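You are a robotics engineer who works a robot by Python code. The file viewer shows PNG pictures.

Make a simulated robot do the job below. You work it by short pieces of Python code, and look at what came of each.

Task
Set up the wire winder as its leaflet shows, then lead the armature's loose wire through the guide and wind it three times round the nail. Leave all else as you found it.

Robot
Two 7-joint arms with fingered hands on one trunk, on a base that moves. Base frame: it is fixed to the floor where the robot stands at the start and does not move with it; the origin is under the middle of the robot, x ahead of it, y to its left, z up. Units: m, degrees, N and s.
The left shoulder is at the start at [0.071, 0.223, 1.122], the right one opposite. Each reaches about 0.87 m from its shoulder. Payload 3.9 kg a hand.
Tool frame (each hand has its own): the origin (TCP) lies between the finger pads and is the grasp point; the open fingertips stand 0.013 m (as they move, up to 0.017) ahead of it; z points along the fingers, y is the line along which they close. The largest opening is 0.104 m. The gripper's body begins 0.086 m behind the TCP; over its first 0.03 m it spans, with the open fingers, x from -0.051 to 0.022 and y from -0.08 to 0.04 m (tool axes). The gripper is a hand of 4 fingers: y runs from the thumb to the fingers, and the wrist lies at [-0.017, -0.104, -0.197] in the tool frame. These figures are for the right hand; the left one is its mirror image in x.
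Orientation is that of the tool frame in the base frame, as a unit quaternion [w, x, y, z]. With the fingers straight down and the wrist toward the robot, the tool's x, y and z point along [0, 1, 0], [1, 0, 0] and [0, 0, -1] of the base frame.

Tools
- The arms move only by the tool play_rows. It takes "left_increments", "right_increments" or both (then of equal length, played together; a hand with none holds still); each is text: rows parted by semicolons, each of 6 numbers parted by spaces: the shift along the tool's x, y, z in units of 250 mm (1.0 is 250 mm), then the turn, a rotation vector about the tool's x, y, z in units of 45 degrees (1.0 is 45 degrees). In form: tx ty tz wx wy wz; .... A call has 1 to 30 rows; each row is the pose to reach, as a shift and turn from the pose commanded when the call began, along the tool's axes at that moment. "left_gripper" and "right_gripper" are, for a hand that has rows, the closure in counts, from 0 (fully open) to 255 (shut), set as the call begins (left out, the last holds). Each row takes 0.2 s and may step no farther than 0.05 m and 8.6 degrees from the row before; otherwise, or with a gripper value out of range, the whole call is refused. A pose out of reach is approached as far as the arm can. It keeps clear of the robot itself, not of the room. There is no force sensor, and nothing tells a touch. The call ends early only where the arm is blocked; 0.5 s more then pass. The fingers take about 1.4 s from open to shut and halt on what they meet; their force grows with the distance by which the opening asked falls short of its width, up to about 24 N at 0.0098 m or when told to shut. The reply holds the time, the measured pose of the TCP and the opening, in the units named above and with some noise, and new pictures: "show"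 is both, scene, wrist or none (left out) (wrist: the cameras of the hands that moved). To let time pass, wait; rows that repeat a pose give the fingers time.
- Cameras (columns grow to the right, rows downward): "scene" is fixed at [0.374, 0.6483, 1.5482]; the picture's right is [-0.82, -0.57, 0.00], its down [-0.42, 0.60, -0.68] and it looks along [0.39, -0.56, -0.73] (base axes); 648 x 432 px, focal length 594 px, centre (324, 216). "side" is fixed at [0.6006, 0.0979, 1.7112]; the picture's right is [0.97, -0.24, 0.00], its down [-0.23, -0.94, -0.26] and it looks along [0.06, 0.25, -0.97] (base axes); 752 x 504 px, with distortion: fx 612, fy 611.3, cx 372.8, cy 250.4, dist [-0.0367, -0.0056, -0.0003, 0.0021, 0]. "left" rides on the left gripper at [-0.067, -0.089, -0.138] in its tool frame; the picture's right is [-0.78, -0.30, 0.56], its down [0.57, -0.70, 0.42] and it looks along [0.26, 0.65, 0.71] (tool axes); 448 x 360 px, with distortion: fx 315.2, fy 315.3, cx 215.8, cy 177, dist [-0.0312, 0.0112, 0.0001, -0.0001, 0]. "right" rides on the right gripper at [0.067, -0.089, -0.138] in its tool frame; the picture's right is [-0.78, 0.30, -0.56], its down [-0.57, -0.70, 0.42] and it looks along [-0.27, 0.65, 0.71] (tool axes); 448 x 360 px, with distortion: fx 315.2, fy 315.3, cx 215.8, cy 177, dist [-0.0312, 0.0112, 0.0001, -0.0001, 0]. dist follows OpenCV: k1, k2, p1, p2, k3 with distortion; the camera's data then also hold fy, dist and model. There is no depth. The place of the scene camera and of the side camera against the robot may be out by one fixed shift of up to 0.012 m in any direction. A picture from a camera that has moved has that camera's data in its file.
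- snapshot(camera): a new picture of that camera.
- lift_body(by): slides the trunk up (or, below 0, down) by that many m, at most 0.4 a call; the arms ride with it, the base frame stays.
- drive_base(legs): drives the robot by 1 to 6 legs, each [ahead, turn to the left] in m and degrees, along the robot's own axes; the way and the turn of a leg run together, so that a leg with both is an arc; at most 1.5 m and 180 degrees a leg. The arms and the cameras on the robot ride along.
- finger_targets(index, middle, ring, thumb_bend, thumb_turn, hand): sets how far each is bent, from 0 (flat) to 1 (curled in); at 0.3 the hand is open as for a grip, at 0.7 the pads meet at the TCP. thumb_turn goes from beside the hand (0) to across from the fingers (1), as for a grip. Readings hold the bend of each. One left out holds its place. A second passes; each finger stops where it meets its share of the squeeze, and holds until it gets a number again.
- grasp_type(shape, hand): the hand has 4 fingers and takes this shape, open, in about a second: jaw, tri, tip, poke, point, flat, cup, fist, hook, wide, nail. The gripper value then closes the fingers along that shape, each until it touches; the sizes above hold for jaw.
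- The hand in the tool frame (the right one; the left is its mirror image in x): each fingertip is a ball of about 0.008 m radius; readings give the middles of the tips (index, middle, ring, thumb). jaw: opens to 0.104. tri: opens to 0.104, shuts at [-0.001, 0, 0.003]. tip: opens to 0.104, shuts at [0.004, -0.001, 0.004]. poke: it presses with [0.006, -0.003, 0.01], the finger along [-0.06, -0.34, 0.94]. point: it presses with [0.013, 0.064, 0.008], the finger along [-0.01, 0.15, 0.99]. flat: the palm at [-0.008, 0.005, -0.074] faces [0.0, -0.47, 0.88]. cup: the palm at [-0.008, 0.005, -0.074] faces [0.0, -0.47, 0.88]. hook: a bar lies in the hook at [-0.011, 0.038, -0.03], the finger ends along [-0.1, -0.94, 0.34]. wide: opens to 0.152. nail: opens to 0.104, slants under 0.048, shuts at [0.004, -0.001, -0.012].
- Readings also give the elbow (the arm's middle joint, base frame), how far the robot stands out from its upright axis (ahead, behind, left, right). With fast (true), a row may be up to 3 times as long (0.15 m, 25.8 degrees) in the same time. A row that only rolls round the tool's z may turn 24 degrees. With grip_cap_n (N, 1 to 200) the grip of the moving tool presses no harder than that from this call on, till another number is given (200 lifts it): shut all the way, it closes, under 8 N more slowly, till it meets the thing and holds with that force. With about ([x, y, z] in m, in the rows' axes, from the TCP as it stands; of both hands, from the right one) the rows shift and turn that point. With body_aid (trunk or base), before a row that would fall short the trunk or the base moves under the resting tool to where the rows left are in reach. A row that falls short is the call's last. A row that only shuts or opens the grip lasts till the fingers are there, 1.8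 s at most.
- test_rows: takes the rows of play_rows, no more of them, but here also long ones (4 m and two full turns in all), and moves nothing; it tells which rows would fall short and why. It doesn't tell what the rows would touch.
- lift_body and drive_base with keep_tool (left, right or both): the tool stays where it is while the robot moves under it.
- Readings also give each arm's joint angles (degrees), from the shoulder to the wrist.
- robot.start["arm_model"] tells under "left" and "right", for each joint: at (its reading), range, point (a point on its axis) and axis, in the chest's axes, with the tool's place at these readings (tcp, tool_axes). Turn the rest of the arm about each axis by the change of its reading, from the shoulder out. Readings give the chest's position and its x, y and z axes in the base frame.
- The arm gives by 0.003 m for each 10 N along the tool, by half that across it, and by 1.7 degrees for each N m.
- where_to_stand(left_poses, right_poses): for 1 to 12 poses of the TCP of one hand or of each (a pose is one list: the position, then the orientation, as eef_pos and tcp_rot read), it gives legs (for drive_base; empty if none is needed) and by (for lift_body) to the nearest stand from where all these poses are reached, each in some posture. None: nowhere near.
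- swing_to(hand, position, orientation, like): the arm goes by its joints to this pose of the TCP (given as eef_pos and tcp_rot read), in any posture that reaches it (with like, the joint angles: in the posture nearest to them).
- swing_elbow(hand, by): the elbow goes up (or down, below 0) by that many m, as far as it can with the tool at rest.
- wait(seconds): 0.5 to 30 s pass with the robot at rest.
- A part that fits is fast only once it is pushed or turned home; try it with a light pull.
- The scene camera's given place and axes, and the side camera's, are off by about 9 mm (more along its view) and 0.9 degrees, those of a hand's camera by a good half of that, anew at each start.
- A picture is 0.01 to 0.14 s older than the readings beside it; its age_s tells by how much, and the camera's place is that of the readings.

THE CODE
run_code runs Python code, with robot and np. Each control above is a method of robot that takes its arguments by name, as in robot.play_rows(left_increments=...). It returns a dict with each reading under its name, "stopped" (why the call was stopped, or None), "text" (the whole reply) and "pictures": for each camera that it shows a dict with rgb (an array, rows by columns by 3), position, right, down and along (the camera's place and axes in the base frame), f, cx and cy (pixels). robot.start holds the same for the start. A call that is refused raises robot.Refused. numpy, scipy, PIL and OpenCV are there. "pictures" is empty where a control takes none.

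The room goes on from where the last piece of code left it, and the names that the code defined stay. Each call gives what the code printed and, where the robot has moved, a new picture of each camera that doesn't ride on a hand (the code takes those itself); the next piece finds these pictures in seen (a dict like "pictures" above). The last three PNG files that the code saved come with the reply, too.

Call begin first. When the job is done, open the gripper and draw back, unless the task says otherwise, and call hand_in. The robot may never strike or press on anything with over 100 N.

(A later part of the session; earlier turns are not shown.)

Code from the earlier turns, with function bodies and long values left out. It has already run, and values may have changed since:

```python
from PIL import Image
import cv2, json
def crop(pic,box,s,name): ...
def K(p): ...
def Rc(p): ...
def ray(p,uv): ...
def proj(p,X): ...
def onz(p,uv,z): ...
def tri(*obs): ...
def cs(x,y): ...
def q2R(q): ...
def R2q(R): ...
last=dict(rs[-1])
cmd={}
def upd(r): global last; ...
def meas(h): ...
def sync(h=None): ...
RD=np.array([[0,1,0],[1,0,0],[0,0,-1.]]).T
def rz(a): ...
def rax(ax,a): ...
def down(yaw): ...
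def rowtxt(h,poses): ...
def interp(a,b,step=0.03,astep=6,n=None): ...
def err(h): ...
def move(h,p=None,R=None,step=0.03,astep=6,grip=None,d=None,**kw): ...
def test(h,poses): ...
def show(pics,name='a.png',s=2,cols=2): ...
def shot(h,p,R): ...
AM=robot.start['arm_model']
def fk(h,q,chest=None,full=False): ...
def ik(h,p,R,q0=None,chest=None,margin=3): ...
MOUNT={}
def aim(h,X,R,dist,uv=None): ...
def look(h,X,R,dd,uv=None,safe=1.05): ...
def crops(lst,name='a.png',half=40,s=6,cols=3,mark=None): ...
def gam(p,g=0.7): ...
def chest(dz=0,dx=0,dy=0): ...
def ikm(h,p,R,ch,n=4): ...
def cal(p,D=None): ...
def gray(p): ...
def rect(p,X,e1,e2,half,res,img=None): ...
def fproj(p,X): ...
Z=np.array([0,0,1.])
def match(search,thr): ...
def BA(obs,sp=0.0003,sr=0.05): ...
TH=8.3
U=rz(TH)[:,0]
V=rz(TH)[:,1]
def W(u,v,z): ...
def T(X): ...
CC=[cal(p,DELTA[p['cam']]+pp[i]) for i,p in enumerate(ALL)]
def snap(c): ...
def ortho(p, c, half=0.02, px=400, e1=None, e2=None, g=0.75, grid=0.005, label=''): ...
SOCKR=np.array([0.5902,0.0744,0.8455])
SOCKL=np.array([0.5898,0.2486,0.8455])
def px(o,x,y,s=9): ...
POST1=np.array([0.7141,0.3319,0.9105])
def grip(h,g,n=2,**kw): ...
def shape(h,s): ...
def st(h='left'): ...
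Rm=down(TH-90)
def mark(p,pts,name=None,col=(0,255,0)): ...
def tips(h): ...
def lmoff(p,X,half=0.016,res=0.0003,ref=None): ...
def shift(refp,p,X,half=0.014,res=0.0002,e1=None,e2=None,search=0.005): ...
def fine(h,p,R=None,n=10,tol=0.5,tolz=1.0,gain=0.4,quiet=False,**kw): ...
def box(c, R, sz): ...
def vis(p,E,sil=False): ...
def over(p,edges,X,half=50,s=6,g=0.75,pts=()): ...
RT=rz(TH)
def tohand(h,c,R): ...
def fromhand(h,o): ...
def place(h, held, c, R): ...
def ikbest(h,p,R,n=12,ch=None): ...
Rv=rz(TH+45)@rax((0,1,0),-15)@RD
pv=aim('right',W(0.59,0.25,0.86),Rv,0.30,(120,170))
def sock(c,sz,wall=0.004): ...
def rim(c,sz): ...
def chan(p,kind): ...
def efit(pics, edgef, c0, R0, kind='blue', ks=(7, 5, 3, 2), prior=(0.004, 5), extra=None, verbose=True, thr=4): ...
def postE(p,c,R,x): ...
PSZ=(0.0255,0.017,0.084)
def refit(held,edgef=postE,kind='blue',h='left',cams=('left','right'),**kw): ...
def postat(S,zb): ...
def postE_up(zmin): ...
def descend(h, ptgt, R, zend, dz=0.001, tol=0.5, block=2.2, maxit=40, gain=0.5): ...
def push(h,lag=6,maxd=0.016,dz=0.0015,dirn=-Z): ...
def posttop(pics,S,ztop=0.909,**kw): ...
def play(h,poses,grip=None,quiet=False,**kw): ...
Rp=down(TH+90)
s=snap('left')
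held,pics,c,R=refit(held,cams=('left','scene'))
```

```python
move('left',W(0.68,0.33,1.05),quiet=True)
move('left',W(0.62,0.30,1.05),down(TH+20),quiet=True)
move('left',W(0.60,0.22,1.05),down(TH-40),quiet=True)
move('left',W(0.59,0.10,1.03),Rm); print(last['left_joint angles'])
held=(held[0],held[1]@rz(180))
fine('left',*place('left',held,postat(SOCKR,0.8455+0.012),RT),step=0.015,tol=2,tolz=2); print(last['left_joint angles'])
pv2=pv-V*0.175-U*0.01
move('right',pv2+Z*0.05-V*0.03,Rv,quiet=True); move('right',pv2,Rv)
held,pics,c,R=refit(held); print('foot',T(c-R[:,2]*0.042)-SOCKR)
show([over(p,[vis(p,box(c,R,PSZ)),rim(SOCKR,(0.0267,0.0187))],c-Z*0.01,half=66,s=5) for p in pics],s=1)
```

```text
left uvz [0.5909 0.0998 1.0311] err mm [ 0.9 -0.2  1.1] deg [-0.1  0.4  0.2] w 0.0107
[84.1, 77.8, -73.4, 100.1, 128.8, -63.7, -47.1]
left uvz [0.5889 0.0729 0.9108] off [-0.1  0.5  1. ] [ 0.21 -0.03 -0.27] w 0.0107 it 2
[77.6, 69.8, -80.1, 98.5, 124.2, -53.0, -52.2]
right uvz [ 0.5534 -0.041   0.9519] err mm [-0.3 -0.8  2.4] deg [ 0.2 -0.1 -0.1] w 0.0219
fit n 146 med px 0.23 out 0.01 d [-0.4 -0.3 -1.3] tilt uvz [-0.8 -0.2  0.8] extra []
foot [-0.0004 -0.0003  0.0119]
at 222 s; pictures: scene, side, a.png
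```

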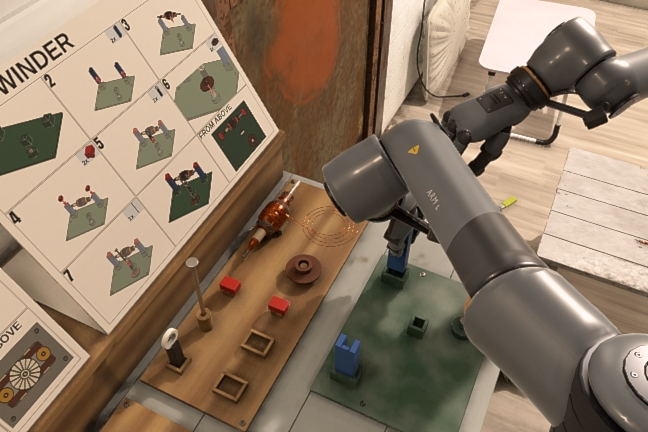

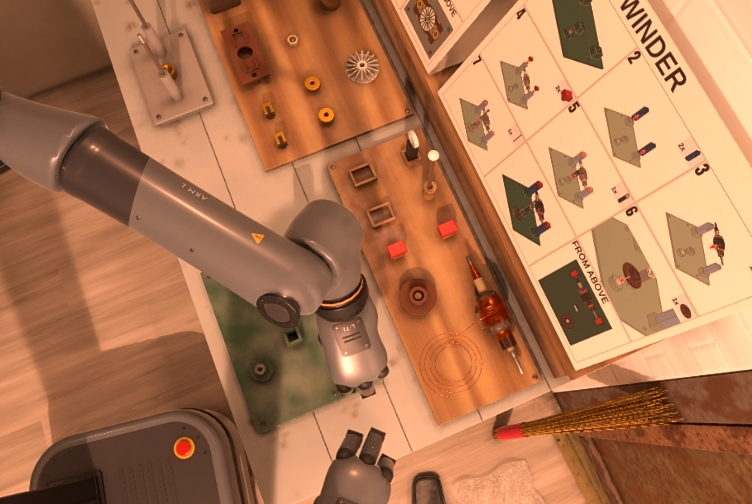

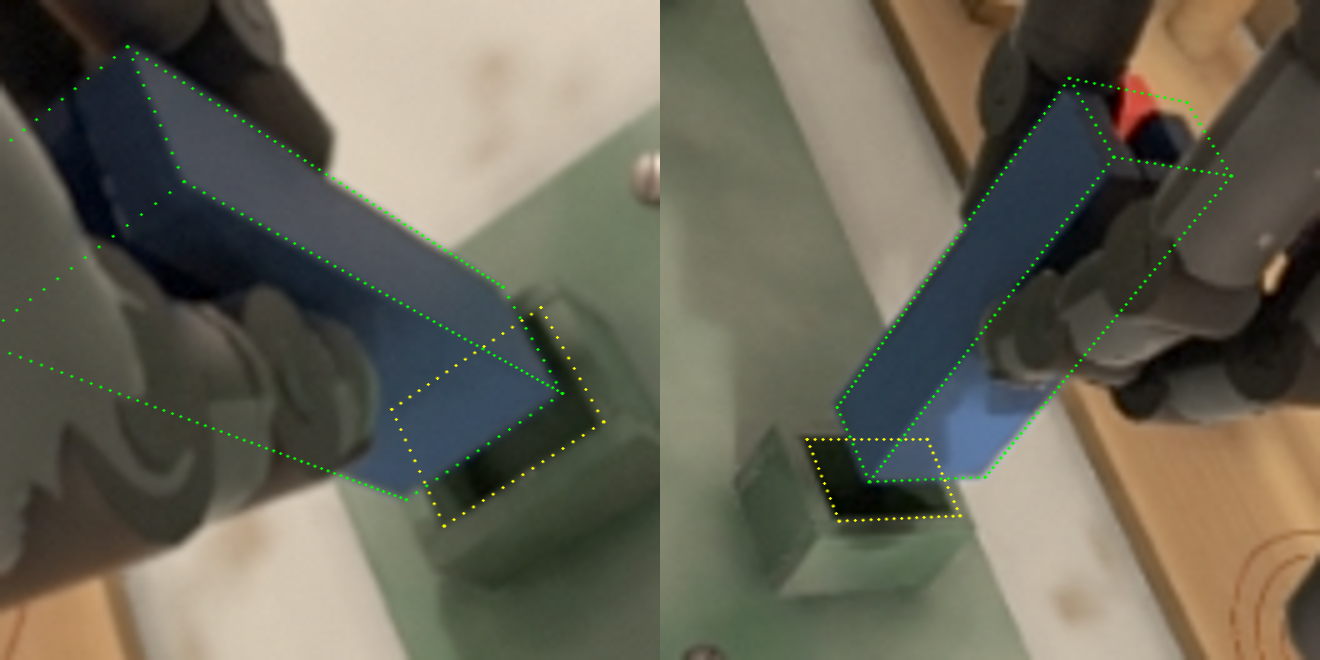

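```python
SOCKR[0]=0.5900
fine('left',*place('left',held,postat(SOCKR,0.8455+0.003),RT),step=0.004)
held,pics,c,R=refit(held,ks=(3,2),prior=(0.002,0.7)); print('foot',T(c-R[:,2]*0.042)-SOCKR)
pt,Rt=place('left',held,postat(SOCKR,0.8455),RT)
ok=descend('left',pt,Rt,pt[2]-0.006,block=3); st()
pics=[snap('left'),snap('right')]; c,R=fromhand('left',held); print(T(c)-[0,0,.042]-SOCKR)
show([over(p,[vis(p,box(c,R,PSZ)),rim(SOCKR,(0.0267,0.0187))],c-Z*0.01,half=66,s=5) for p in pics],s=1)
```

```text
left uvz [0.5896 0.0724 0.9016] off [ 0.5 -0.  -0.5] [ 0.07 -0.29  0.02] w 0.0108 it 4
fit n 154 med px 0.22 out 0.03 d [-0.2  0.5  1.7] tilt uvz [ 0.5 -0.1 -0.3] extra []
foot [0.0005 0.0009 0.0043]
done 10.3(0.3,0.4|1.0) 9.9(0.5,0.3|0.6) 8.7(-1.3,0.1|-0.6) 8.7(-1.4,0.3|-0.6) 11.0(0.6,1.1|1.7) 11.7(0.2,-0.4|2.4) 7.9(-0.0,0.5|-0.4) 7.8(-0.0,0.5|0.5) 6.8(0.0,-1.7|0.5) 6.7(0.0,-1.7|0.4) 7.0(0.6,1.4|0.7) 5.9(-0.3,0.4|-0.4) 5.5(-0.0,0.6|0.2) 5.8(0.1,-0.4|0.5) 5.8(0.1,-0.3|1.5) 5.1(1.1,1.1|1.8) 4.7(1.3,1.1|1.4) 4.2(-2.0,-1.2|0.9) 4.1(-1.6,-0.9|0.8) 5.6(1.0,1.7|2.3) 5.6(-0.4,-0.8|2.3) 5.6(-0.5,-0.8|2.3) 5.4(-0.3,-0.5|2.1) 5.4(-0.3,-0.5|2.1) 5.2(-0.2,-0.3|1.9) 2.9(1.0,-0.4|0.6) 2.8(1.1,-0.3|0.5) 3.6(-0.4,0.1|1.3) 3.2(-0.1,0.3|1.9) 1.1(-0.5,-0.1|0.8) 1.1(-0.5,-0.1|0.8) 1.1(-0.4,-0.1|0.8) 1.2(-0.4,-0.1|1.2)
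left uvz [0.5889 0.0719 0.8925] err [-1.41 -1.53  1.17] [-0.29  0.05  0.13] w 0.0103 tips [[-7.1, 13.1, 3.6], [11.6, 11.7, 3.9], [0.5, -15.6, 3.4]]
[-0.0004 -0.0001 -0.0048]
at 238 s; pictures: scene, side, a.png
```

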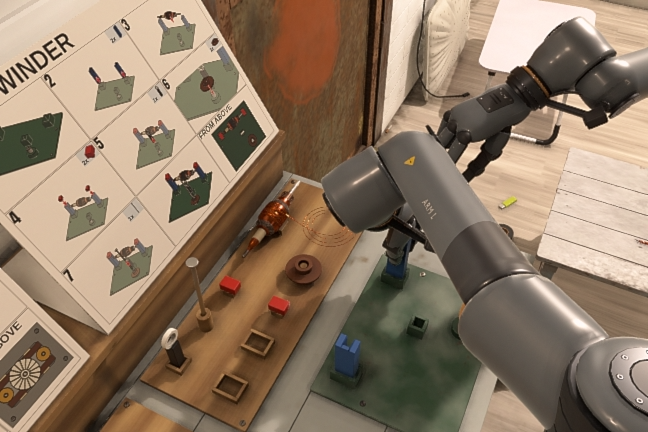

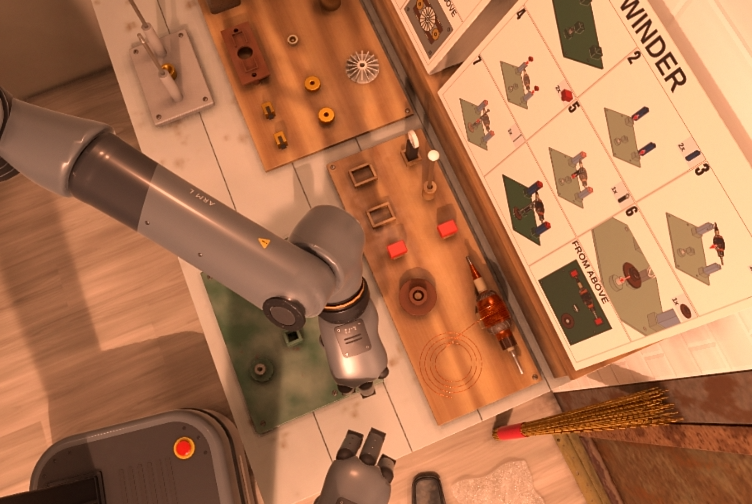

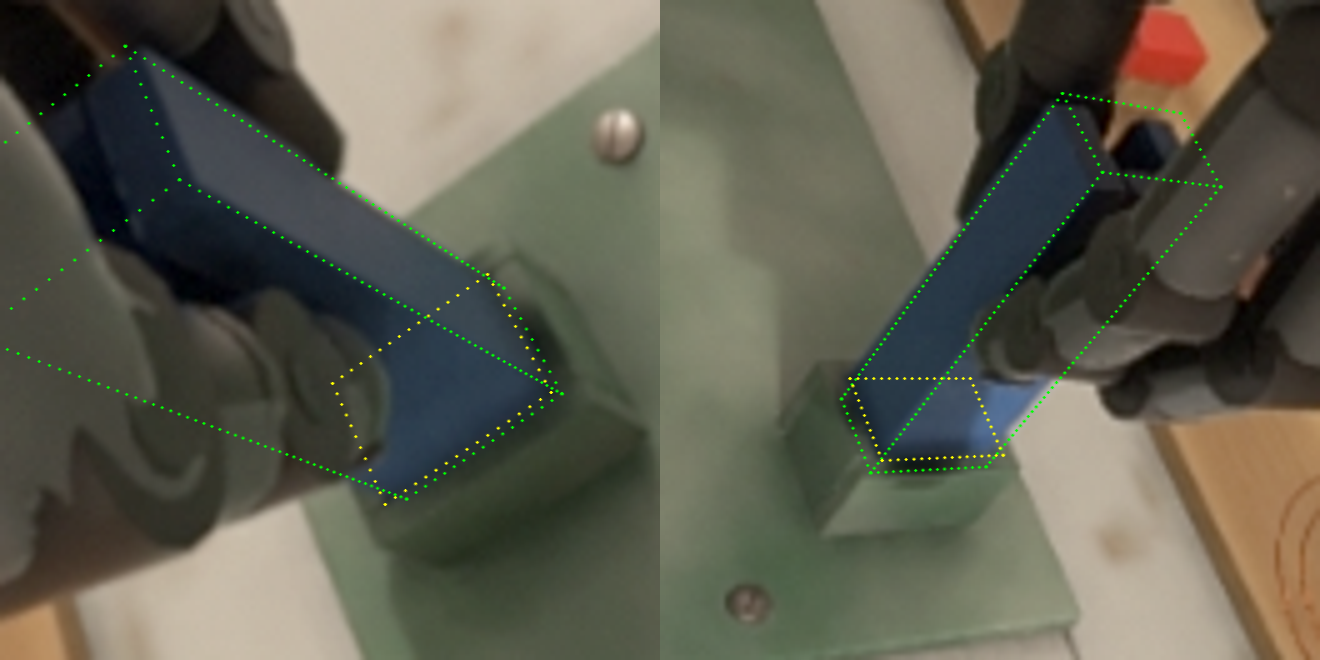

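```python
ok=descend('left',pt,Rt,pt[2]-0.019,dz=0.003,tol=1.5,block=4); push('left',lag=6); st()
c,R=fromhand('left',held); print(T(c)-[0,0,.042]-SOCKR)
move('left',np.r_[cmd['left'][0][:2],meas('left')[0][2]-0.001],quiet=True)
grip('left',160); move('left',d=Z*0.04,step=0.008,quiet=True); move('left',d=Z*0.05)
pics=[snap('left'),snap('right')]; c,R=posttop(pics,SOCKR,0.907)
show([over(p,[vis(p,box(c,R,PSZ))],c,half=50,s=5) for p in pics],s=1)
move('right',d=Z*0.08,quiet=True); move('right',(0.45,-0.22,1.08))
```

```text
done 14.2(-0.4,-0.1|1.2) 11.4(-1.3,0.7|1.4) 7.5(-0.3,0.1|0.5) 6.1(1.3,-1.0|2.1) 6.0(0.8,1.4|2.0) 4.5(0.1,-0.0|0.5) 1.1(1.6,0.6|0.1) 2.9(-0.7,-0.7|1.9) 2.6(-0.6,-0.5|2.6)
moved|lag 1.9|2.2 2.0|3.6 2.3|4.8 2.5|6.1
left uvz [0.5882 0.0717 0.8784] err [-1.29 -1.11  6.07] [-0.31 -0.18  0.24] w 0.0101 tips [[-8.4, 11.6, 3.9], [11.6, 11.7, 3.9], [0.4, -15.2, 2.6]]
[-0.001  -0.0003 -0.0189]
left uvz [0.5907 0.0724 0.9692] err mm [ 1.2 -0.5  1.8] deg [-0.3  0.   0.2] w 0.0386
fit n 138 med px 0.22 out 0.02 d [0.7 2.2 0.1] tilt uvz [ 1.   0.4 -1.7] extra []
top [0.591  0.0759 0.9071]
right uvz [ 0.4144 -0.2832  1.0811] err mm [ 0.8 -0.5  1.1] deg [ 0.2 -0.3 -0.3] w 0.0219
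at 253 s; pictures: scene, side, a.png
```

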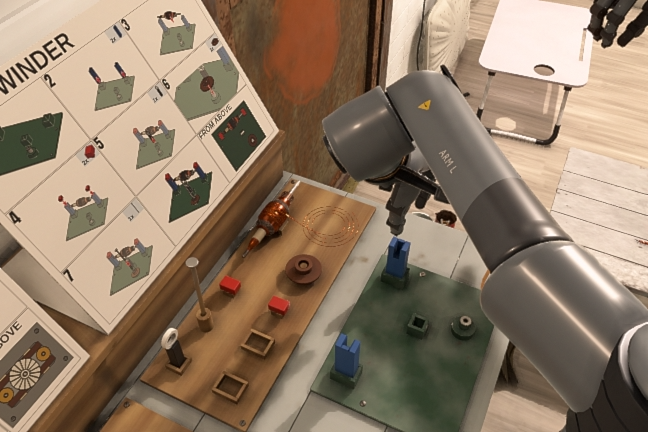

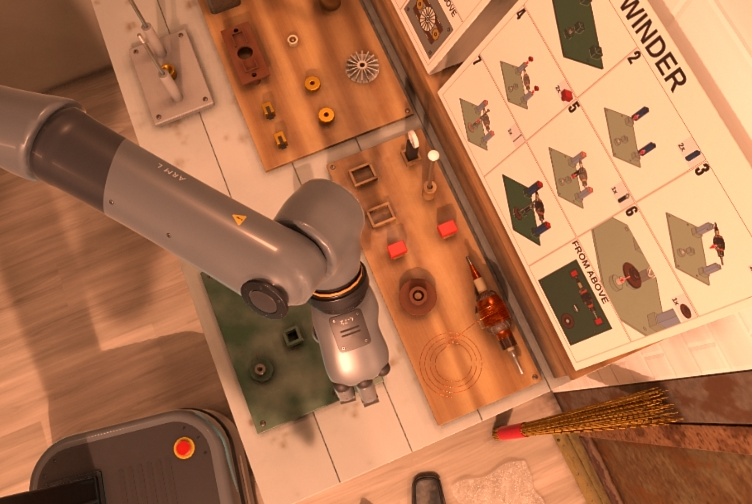

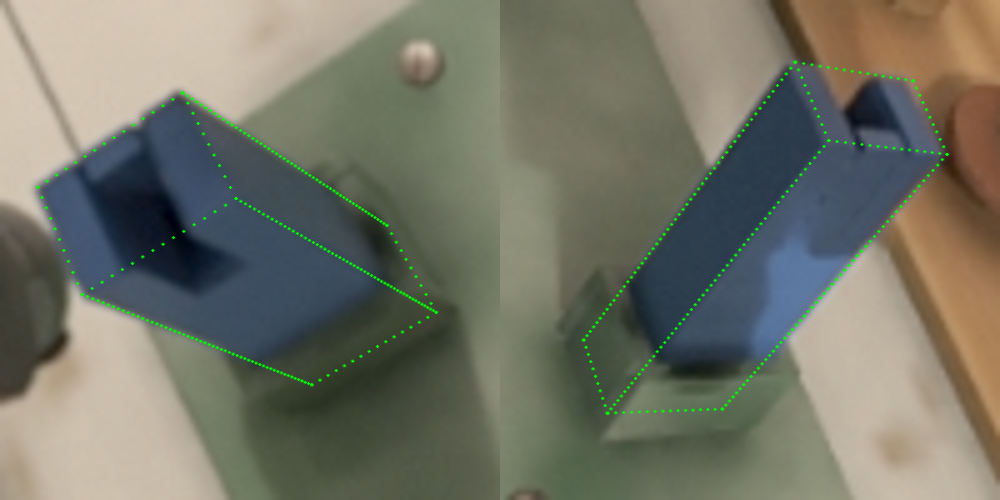

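```python
move('left',W(0.62,0.10,1.03),down(TH-30),quiet=True)
move('left',W(0.70,0.10,0.99),down(TH)); A1=snap('left')
move('left',W(0.76,0.10,0.95),down(TH)); A2=snap('left'); print(last['left_joint angles'],last['chest position'])
Dn=snap('side')
X1,e=tri((CC[4],(501/2,382/2)),(CC[1],((1569-896)/2,381/2)),(CC[18],(359/2,(907-720)/2)),(CC[-1],cs(971,514))); print(T(X1),e)
X2,e=tri((CC[4],(737/2,220/2)),(CC[18],(496/2,(1136-720)/2)),(CC[-1],cs(1163,921))); print(T(X2),e)
show([A1,A2],s=2)
```

```text
left uvz [0.6993 0.0992 0.991 ] err mm [-0.7 -0.8  1. ] deg [-0.2  0.   0.1] w 0.0386
left uvz [0.7596 0.0985 0.9497] err mm [-0.4 -1.5 -0.3] deg [-0.1  0.1 -0.1] w 0.0386
[91.0, 57.8, -98.4, 85.7, 67.8, -50.8, 68.6] [0.0011, -0.0006, 1.1498]
[0.8024 0.1507 0.8504] [0.7, 0.6, 0.6, 0.5]
[ 0.8031 -0.0277  0.8499] [0.8, 0.4, 0.3]
at 259 s; pictures: scene, side, a.png
```

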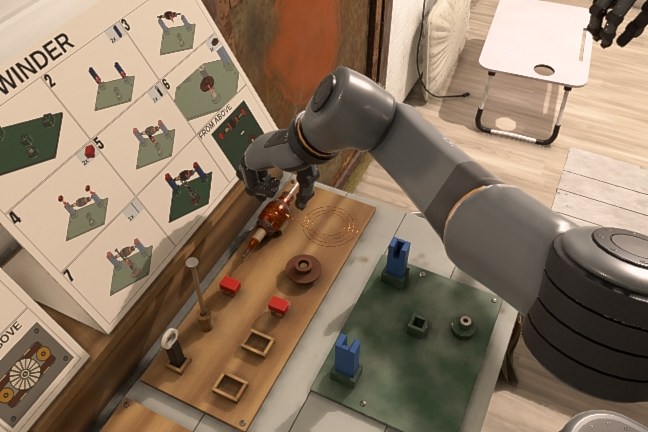

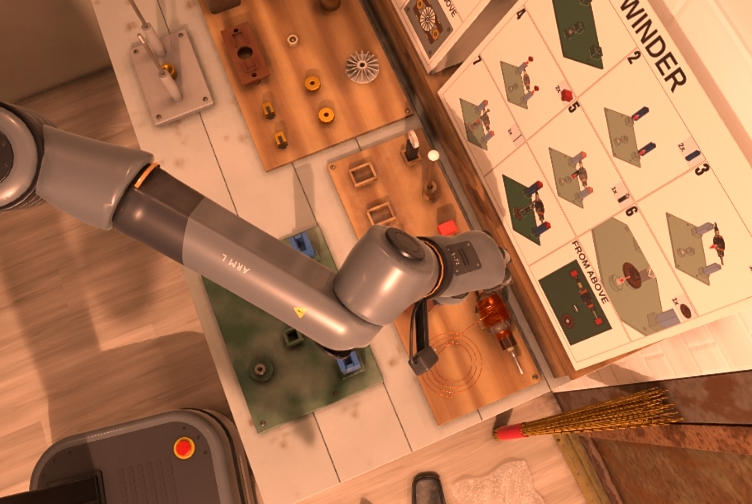

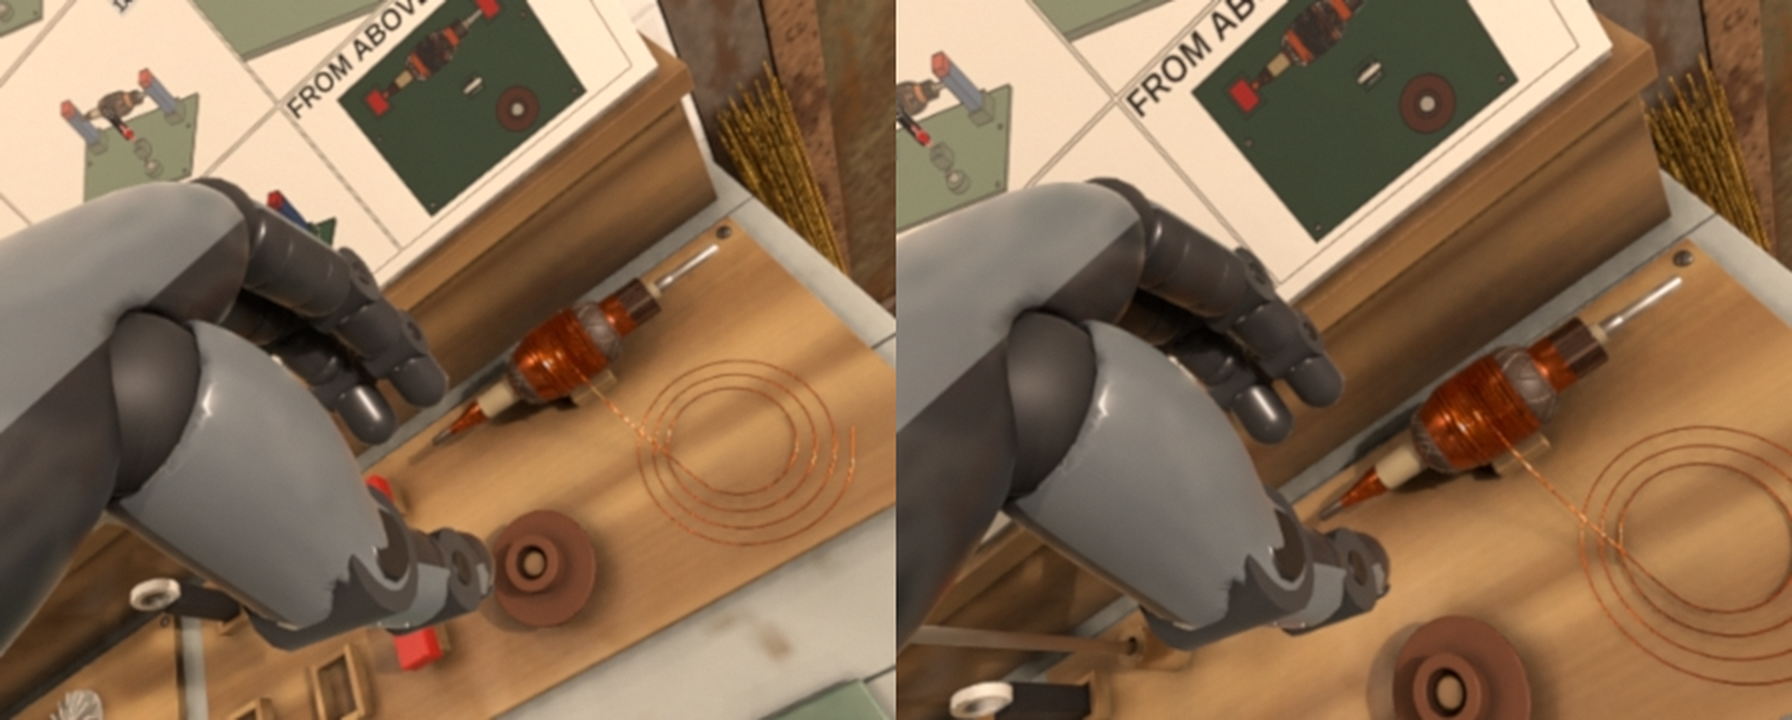

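```python
def orthoR(p,c,hw,hh,res=0.00015,e1=None,e2=None,g=0.8,grid=0.01):
    e1=-V if e1 is None else e1; e2=-U if e2 is None else e2
    a=np.arange(-hw,hw,res)+res/2;b=np.arange(-hh,hh,res)+res/2; A,B=np.meshgrid(a,b); pts=np.array(c)+A[...,None]*e1+B[...,None]*e2
    uv=fproj(p,pts.reshape(-1,3)).reshape(len(b),len(a),2).astype(np.float32)
    im=cv2.remap(gam(p,g)['rgb'],uv[...,0],uv[...,1],cv2.INTER_CUBIC)
    if grid:
        for i in range(-int(hw/grid),int(hw/grid)+1):
            for j in range(-int(hh/grid),int(hh/grid)+1):
                cv2.circle(im,(int((hw+i*grid)/res),int((hh+j*grid)/res)),3 if i==j==0 else 1,(255,255,0) if i==0 or j==0 else (0,255,255),-1)
    return im
cA=W(0.8028,0.0615,0.850)
def axview(p):
    d=cA-p['position']; d-=V*(d@V); d/=np.linalg.norm(d); e2=np.cross(d,-V); 
    if e2@U>0: e2=-e2
    return orthoR(p,cA,0.1,0.03,e2=e2)
show([axview(A2),axview(CC[-1])],s=1,cols=1)
for a,b in [((716,196),(1670-896,215)),((690,92),(1646-896,78)),((690,66),(1654-896,44)),((659,66),(1612-896,50))]:
    X,e=tri((A1,(a[0]/2,a[1]/2)),(A2,(b[0]/2,b[1]/2))); print(T(X),e)
print('wire end',T(onz(A1,(853/2,425/2),0.8265)),'coil centre',T(onz(A1,(735/2,445/2),0.8265)))
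```

```text
[ 0.8316 -0.0449  0.8468] [0.5, 0.6]
[ 0.846  -0.0556  0.9042] [0.5, 0.7]
[ 0.8324 -0.054   0.9286] [0.1, 0.2]
[ 0.8406 -0.0449  0.9312] [0.9, 1.2]
wire end [ 0.7047 -0.0211  0.8265] coil centre [0.7234 0.0222 0.8265]
at 259 s; pictures: a.png
```

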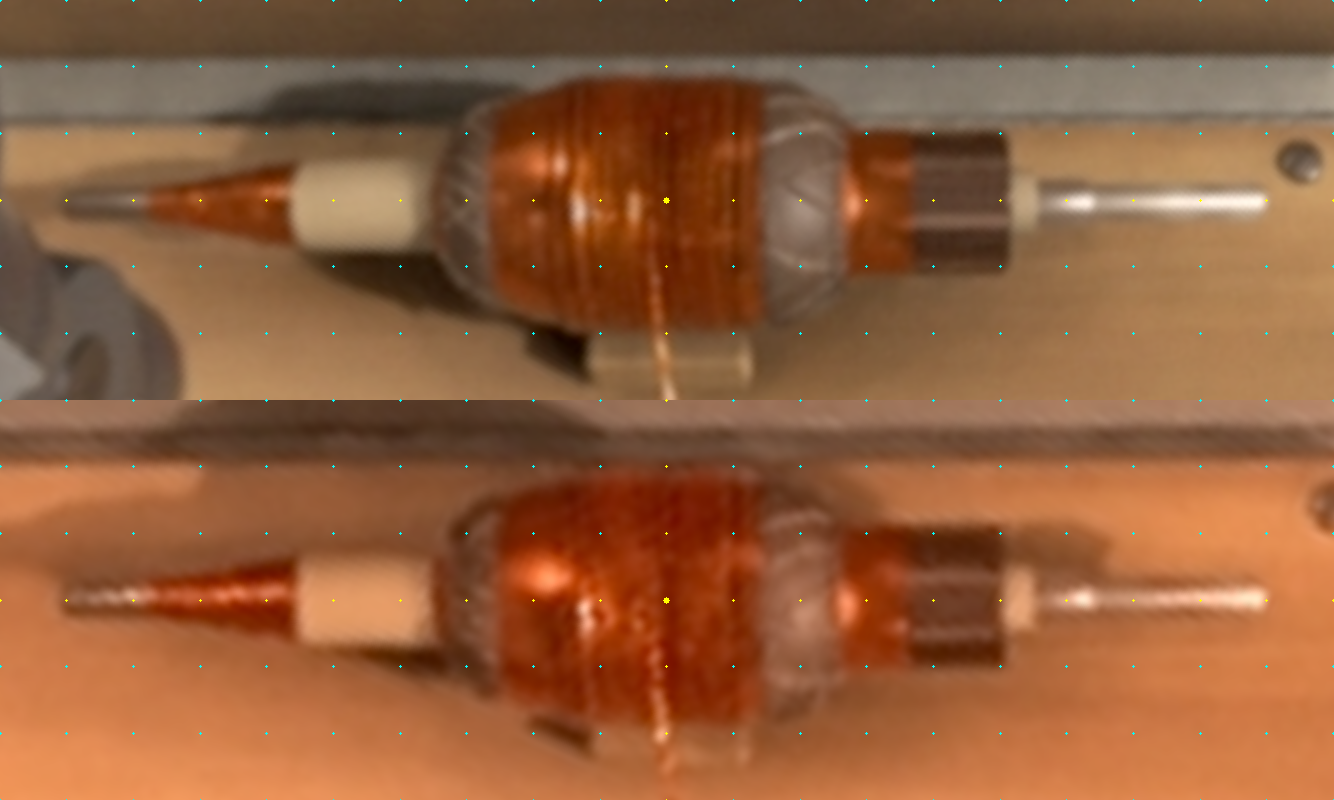

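```python
print('wall foot',T(onz(A1,(716/2,196/2),0.82)),T(onz(A2,((1670-896)/2,215/2),0.82)),T(onz(CC[4],(737/2,182/2),0.82)))
X,e=tri((A1,(690/2,66/2)),(A2,((1654-896)/2,44/2)),(CC[4],(719/2,87/2)),(CC[7],((1409-896)/2,(815-720)/2))); print('board corner',T(X),e)
grip('left',135)
Rg=rz(TH)@rax((0,1,0),-22)@RD
move('left',W(0.66,0.16,1.0),Rg)
Rs=rz(TH+85)@rax((0,1,0),-48)@RD
ps=aim('right',W(0.66,0.16,1.02),Rs,0.36,(130,150)); print(T(ps),T(ps+Rs@MOUNT['right'][0]),ik('right',ps,Rs))
```

```text
wall foot [ 0.8531 -0.0528  0.82  ] [ 0.8495 -0.0529  0.82  ] [ 0.8499 -0.0532  0.82  ]
board corner [ 0.842  -0.0583  0.9147] [4.5, 6.3, 2.8, 3.4]
left uvz [0.6599 0.16   0.9996] err mm [-0.1  0.  -0.4] deg [-0.1  0.1  0. ] w 0.0468
[ 0.7087 -0.0399  1.0259] [ 0.6271 -0.1971  1.0511] (array([ 78.9143,   8.3331,  10.0373,  20.5189,  89.6137, -84.8567, -82.657 ]), np.float64(7.00405053620925))
at 261 s; pictures: scene, side
```

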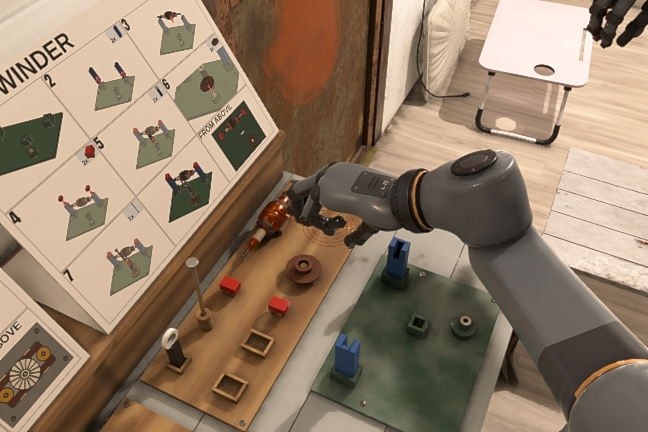

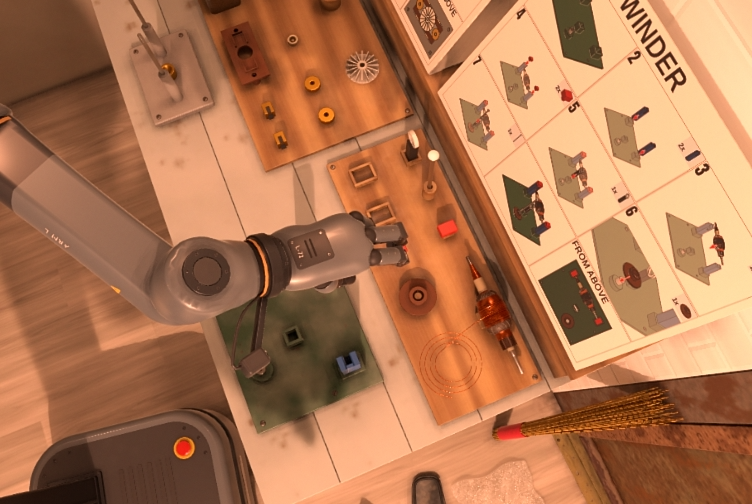

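```python
Rs=rz(TH+62)@rax((0,1,0),-40)@RD
ps=aim('right',W(0.66,0.16,1.0),Rs,0.36,(130,150)); print(T(ps),T(ps+Rs@MOUNT['right'][0]),ik('right',ps,Rs))
move('right',ps,Rs); B1=snap('right'); p,R=meas('left')
X,e=tri((A1,(690/2,66/2)),(A2,((1654-896)/2,44/2))); print(T(X),e)
X=onz(CC[4],(719/2,87/2),0.921);print(T(X))
show([orthoR(B1,p+R@np.array([-0.01,0,-0.05]),0.1,0.08,res=0.00025,e1=R[:,1],e2=R[:,2],g=0.6),np.array(Image.fromarray(B1['rgb']).resize((796,640)))],s=1)
```

```text
[ 0.628  -0.0406  1.0329] [ 0.4938 -0.149   1.0807] (array([ 55.4529,  47.8647, -44.8303, 100.9274, 102.9779, -30.709 , -29.3232]), np.float64(0.0031461457887593967))
right uvz [ 0.6275 -0.0419  1.0353] err mm [-0.4 -1.3  2.4] deg [-0.1 -0.2 -0.2] w 0.0219
[ 0.8324 -0.054   0.9286] [0.1, 0.2]
[ 0.8323 -0.0532  0.921 ]
at 264 s; pictures: scene, side, a.png
```

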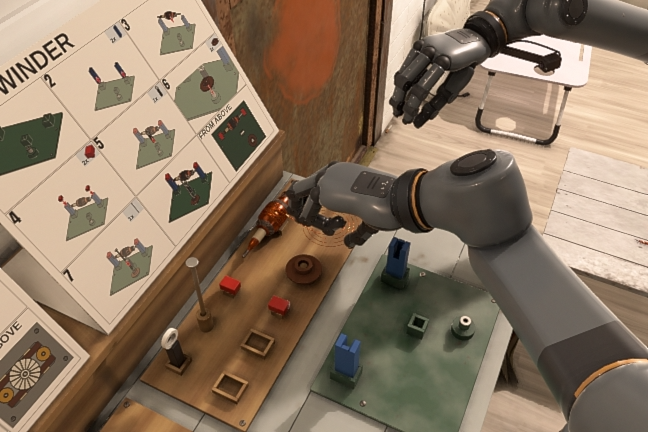

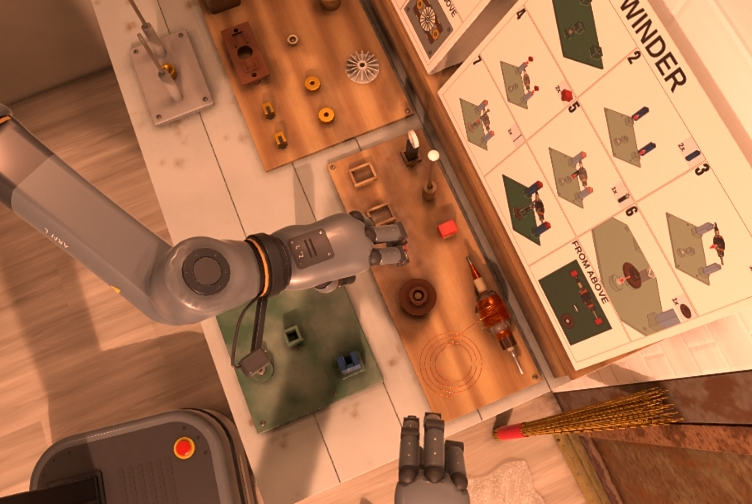

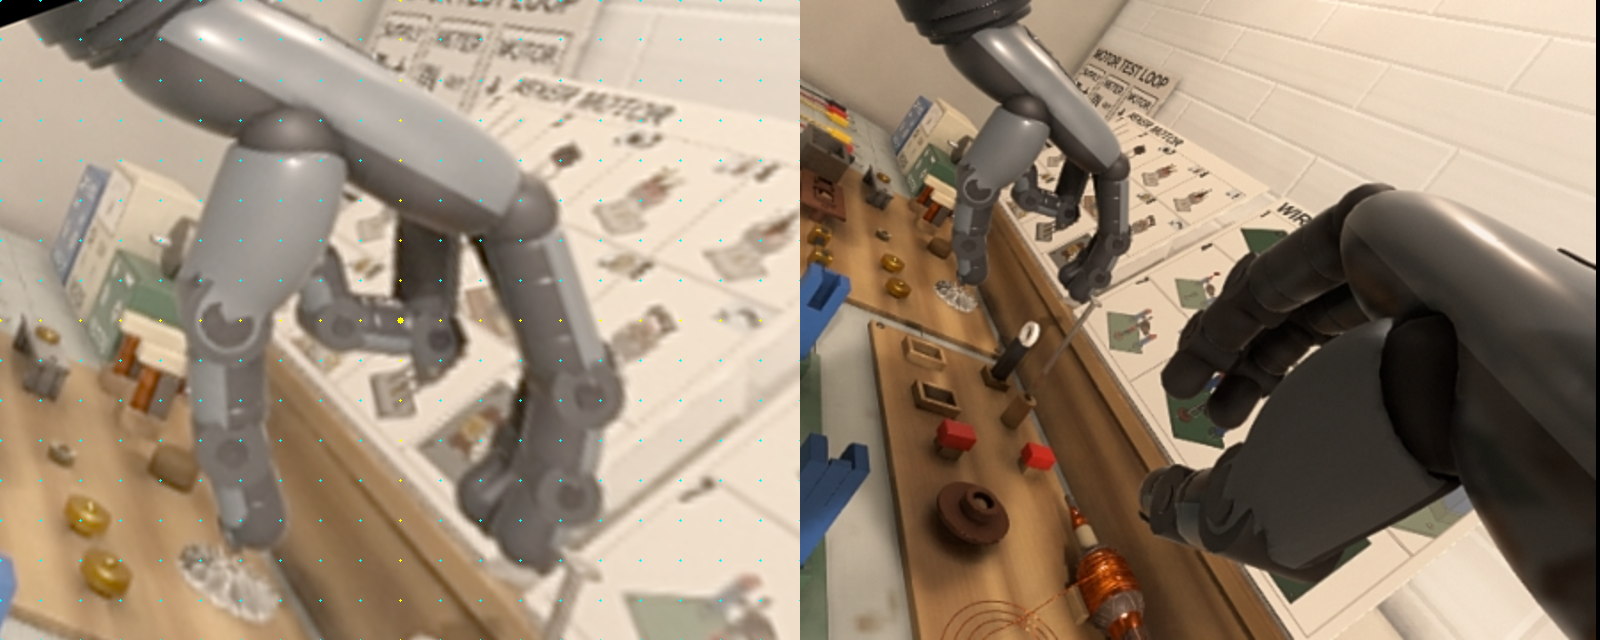

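```python
us=np.arange(0.80,0.90,0.0002); zs=np.arange(0.95,0.81,-0.0002); UU,ZZ=np.meshgrid(us,zs)
out=np.zeros(UU.shape+(3,)); ims=[]
for p,vs,col in [(A2,(-0.03,0.0),(1,0,0)),(CC[-1],(-0.03,0.1),(0,1,0)),(CC[9],(0.0,0.1),(0,0.4,1)),(CC[10],(0.3,0.36),(1,1,0)),(CC[8],(0.17,0.22),(1,0,1))]:
    acc=0
    for v in np.linspace(*vs,8):
        pts=UU[...,None]*U+v*V+ZZ[...,None]*Z; uv=fproj(p,pts.reshape(-1,3)).reshape(UU.shape+(2,)).astype(np.float32)
        acc=acc+cv2.remap(np.asarray(p['rgb']).astype(np.float32),uv[...,0],uv[...,1],cv2.INTER_CUBIC)/8
    g=cv2.GaussianBlur(np.log(acc.mean(2).clip(1)+10),(0,0),2); m=np.hypot(*np.gradient(g)); m=(m/0.012).clip(0,1)**2
    out+=m[...,None]*np.array(col); print(T(p['position']))
    ims.append(acc.clip(0,255).astype(np.uint8))
o=(out.clip(0,1.3)/1.3*255).astype(np.uint8)
for u in np.arange(0.80,0.90,0.01):
    for z in np.arange(0.82,0.95,0.01): cv2.circle(o,(int((u-0.8)/0.0002),int((0.95-z)/0.0002)),2,(255,255,255),-1)
show([o,ims[0],ims[1]],s=1,cols=3)
```

```text
[0.6679 0.0321 1.0864]
[0.6008 0.002  1.7035]
[0.4788 0.0786 1.0703]
[0.4775 0.2417 1.0695]
[0.5963 0.2527 1.1341]
at 264 s; pictures: a.png
```

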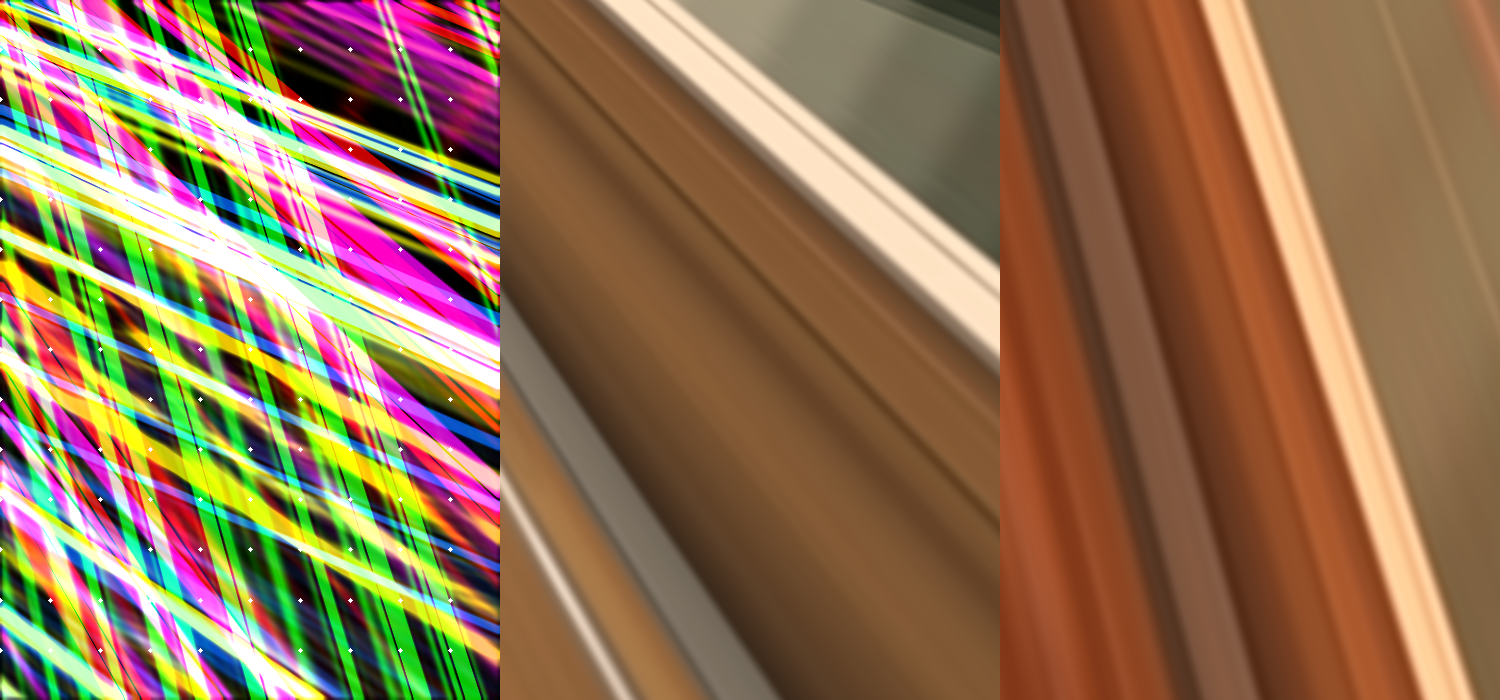

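```python
Rg=rz(TH)@rax((0,1,0),-26)@RD
cA=W(0.8028,0.0617,0.850)
pg=cA-Rg[:,2]*0.0085-V*0.010
grip('left',150)
move('right',W(0.56,-0.16,1.0),rz(TH+55)@rax((0,1,0),-35)@RD)
move('left',pg-Rg[:,2]*0.13,Rg,quiet=True)
fine('left',pg-Rg[:,2]*0.045,Rg,step=0.015,tol=1); print(last['left_joint angles'],T(last['left_elbow']))
print(T(fk('left',last['left_joint angles'],full=True)[2]))
show([snap('left'),snap('right')],s=1.8)
```

```text
right uvz [ 0.5608 -0.1604  1.0029] err mm [ 0.8 -0.4  2.9] deg [ 0.1 -0.4 -0.3] w 0.0219
left uvz [0.7787 0.0515 0.8985] off [-0.7 -0.2  0.4] [-0.17  0.21  0.06] w 0.0432 it 0
[78.9, 51.8, -101.6, 85.8, 13.7, -49.0, 109.9] [0.3894 0.3161 1.1578]
[[0.092  0.1416 1.1521]
 [0.1213 0.2026 1.1679]
 [0.198  0.2431 1.1694]
 [0.389  0.3154 1.157 ]
 [0.4654 0.2535 1.1012]
 [0.6001 0.068  1.0307]
 [0.649  0.0681 1.0056]]
at 270 s; pictures: scene, side, a.png
```

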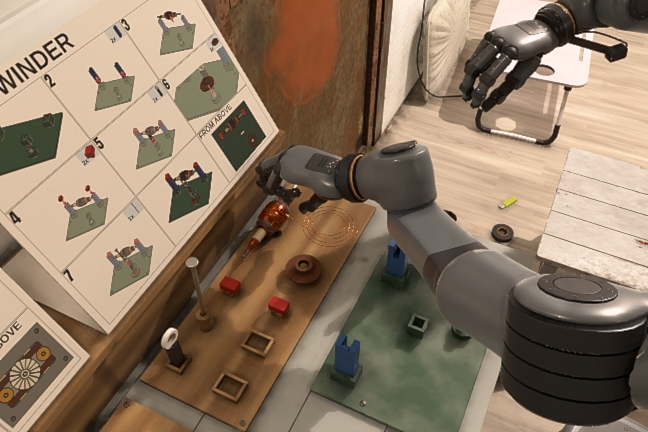

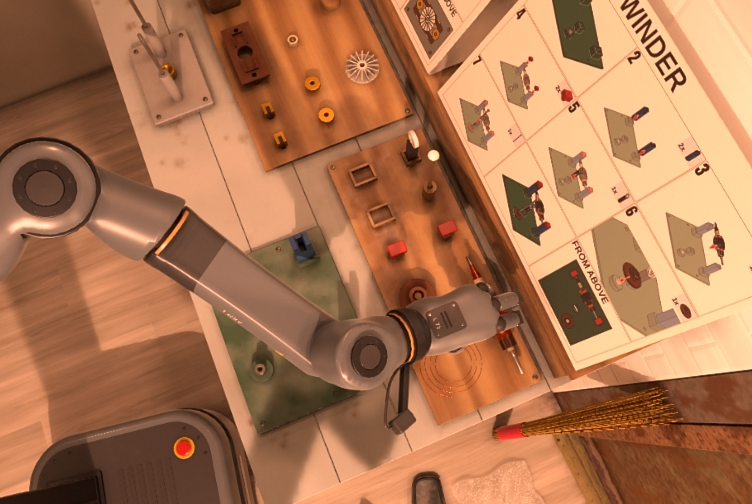

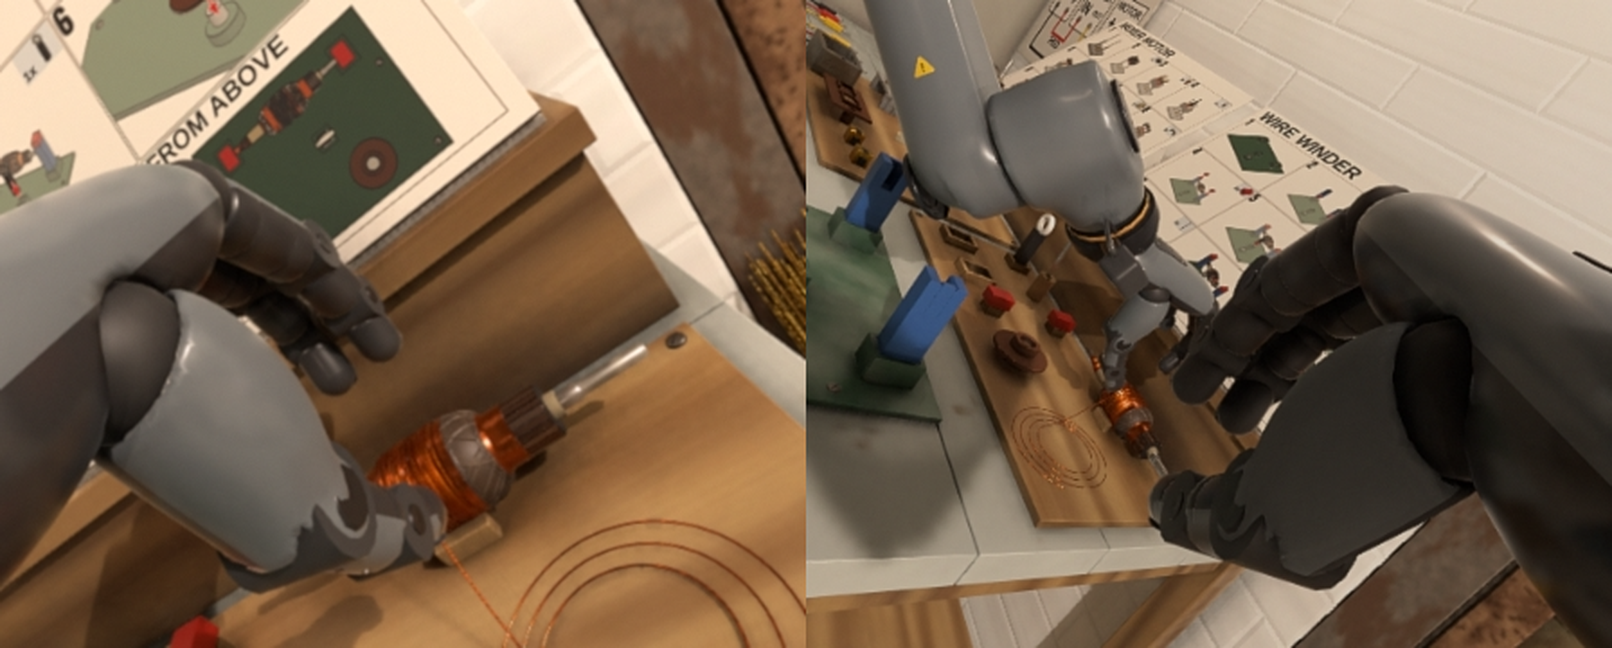

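```python
B1=snap('right')
def onplane(p,uv,X,n):
    o,v=ray(p,uv); return o+v*((np.array(X)-o)@n)/(v@n)
for uv in [((940-806)/1.8,218/1.8),((915-806)/1.8,195/1.8),((990-806)/1.8,216/1.8)]:
    print([T(onplane(B1,uv,W(0,v,0),V)).round(3).tolist() for v in (0.05,0.07,0.09)])
def jaxes(h,q=None):
    q=last[h+'_joint angles'] if q is None else q; m=AM[h]; R=np.eye(3); out=[]
    for i in range(7): out.append(R@np.array(m['axis'][i])); R=R@rax(m['axis'][i],q[i]-m['at'][i])
    return np.array(out)
print('axis6',T(jaxes('left')[5]))
w=fk('left',last['left_joint angles'],full=True)[2][5]; a6=jaxes('left')[5]
show([over(B1,[[(w-a6*0.1,w+a6*0.1)]],w-Z*0.04,half=110,s=3,pts=[w+a6*k for k in(-0.08,-0.06,-0.04,0,0.04,0.06,0.08)])],s=1)
```

```text
[[0.553, 0.05, 0.954], [0.563, 0.07, 0.947], [0.572, 0.09, 0.939]]
[[0.536, 0.05, 0.96], [0.544, 0.07, 0.953], [0.552, 0.09, 0.946]]
[[0.577, 0.05, 0.968], [0.588, 0.07, 0.961], [0.599, 0.09, 0.954]]
axis6 [-0.4297  0.3379 -0.8374]
at 270 s; pictures: a.png
```

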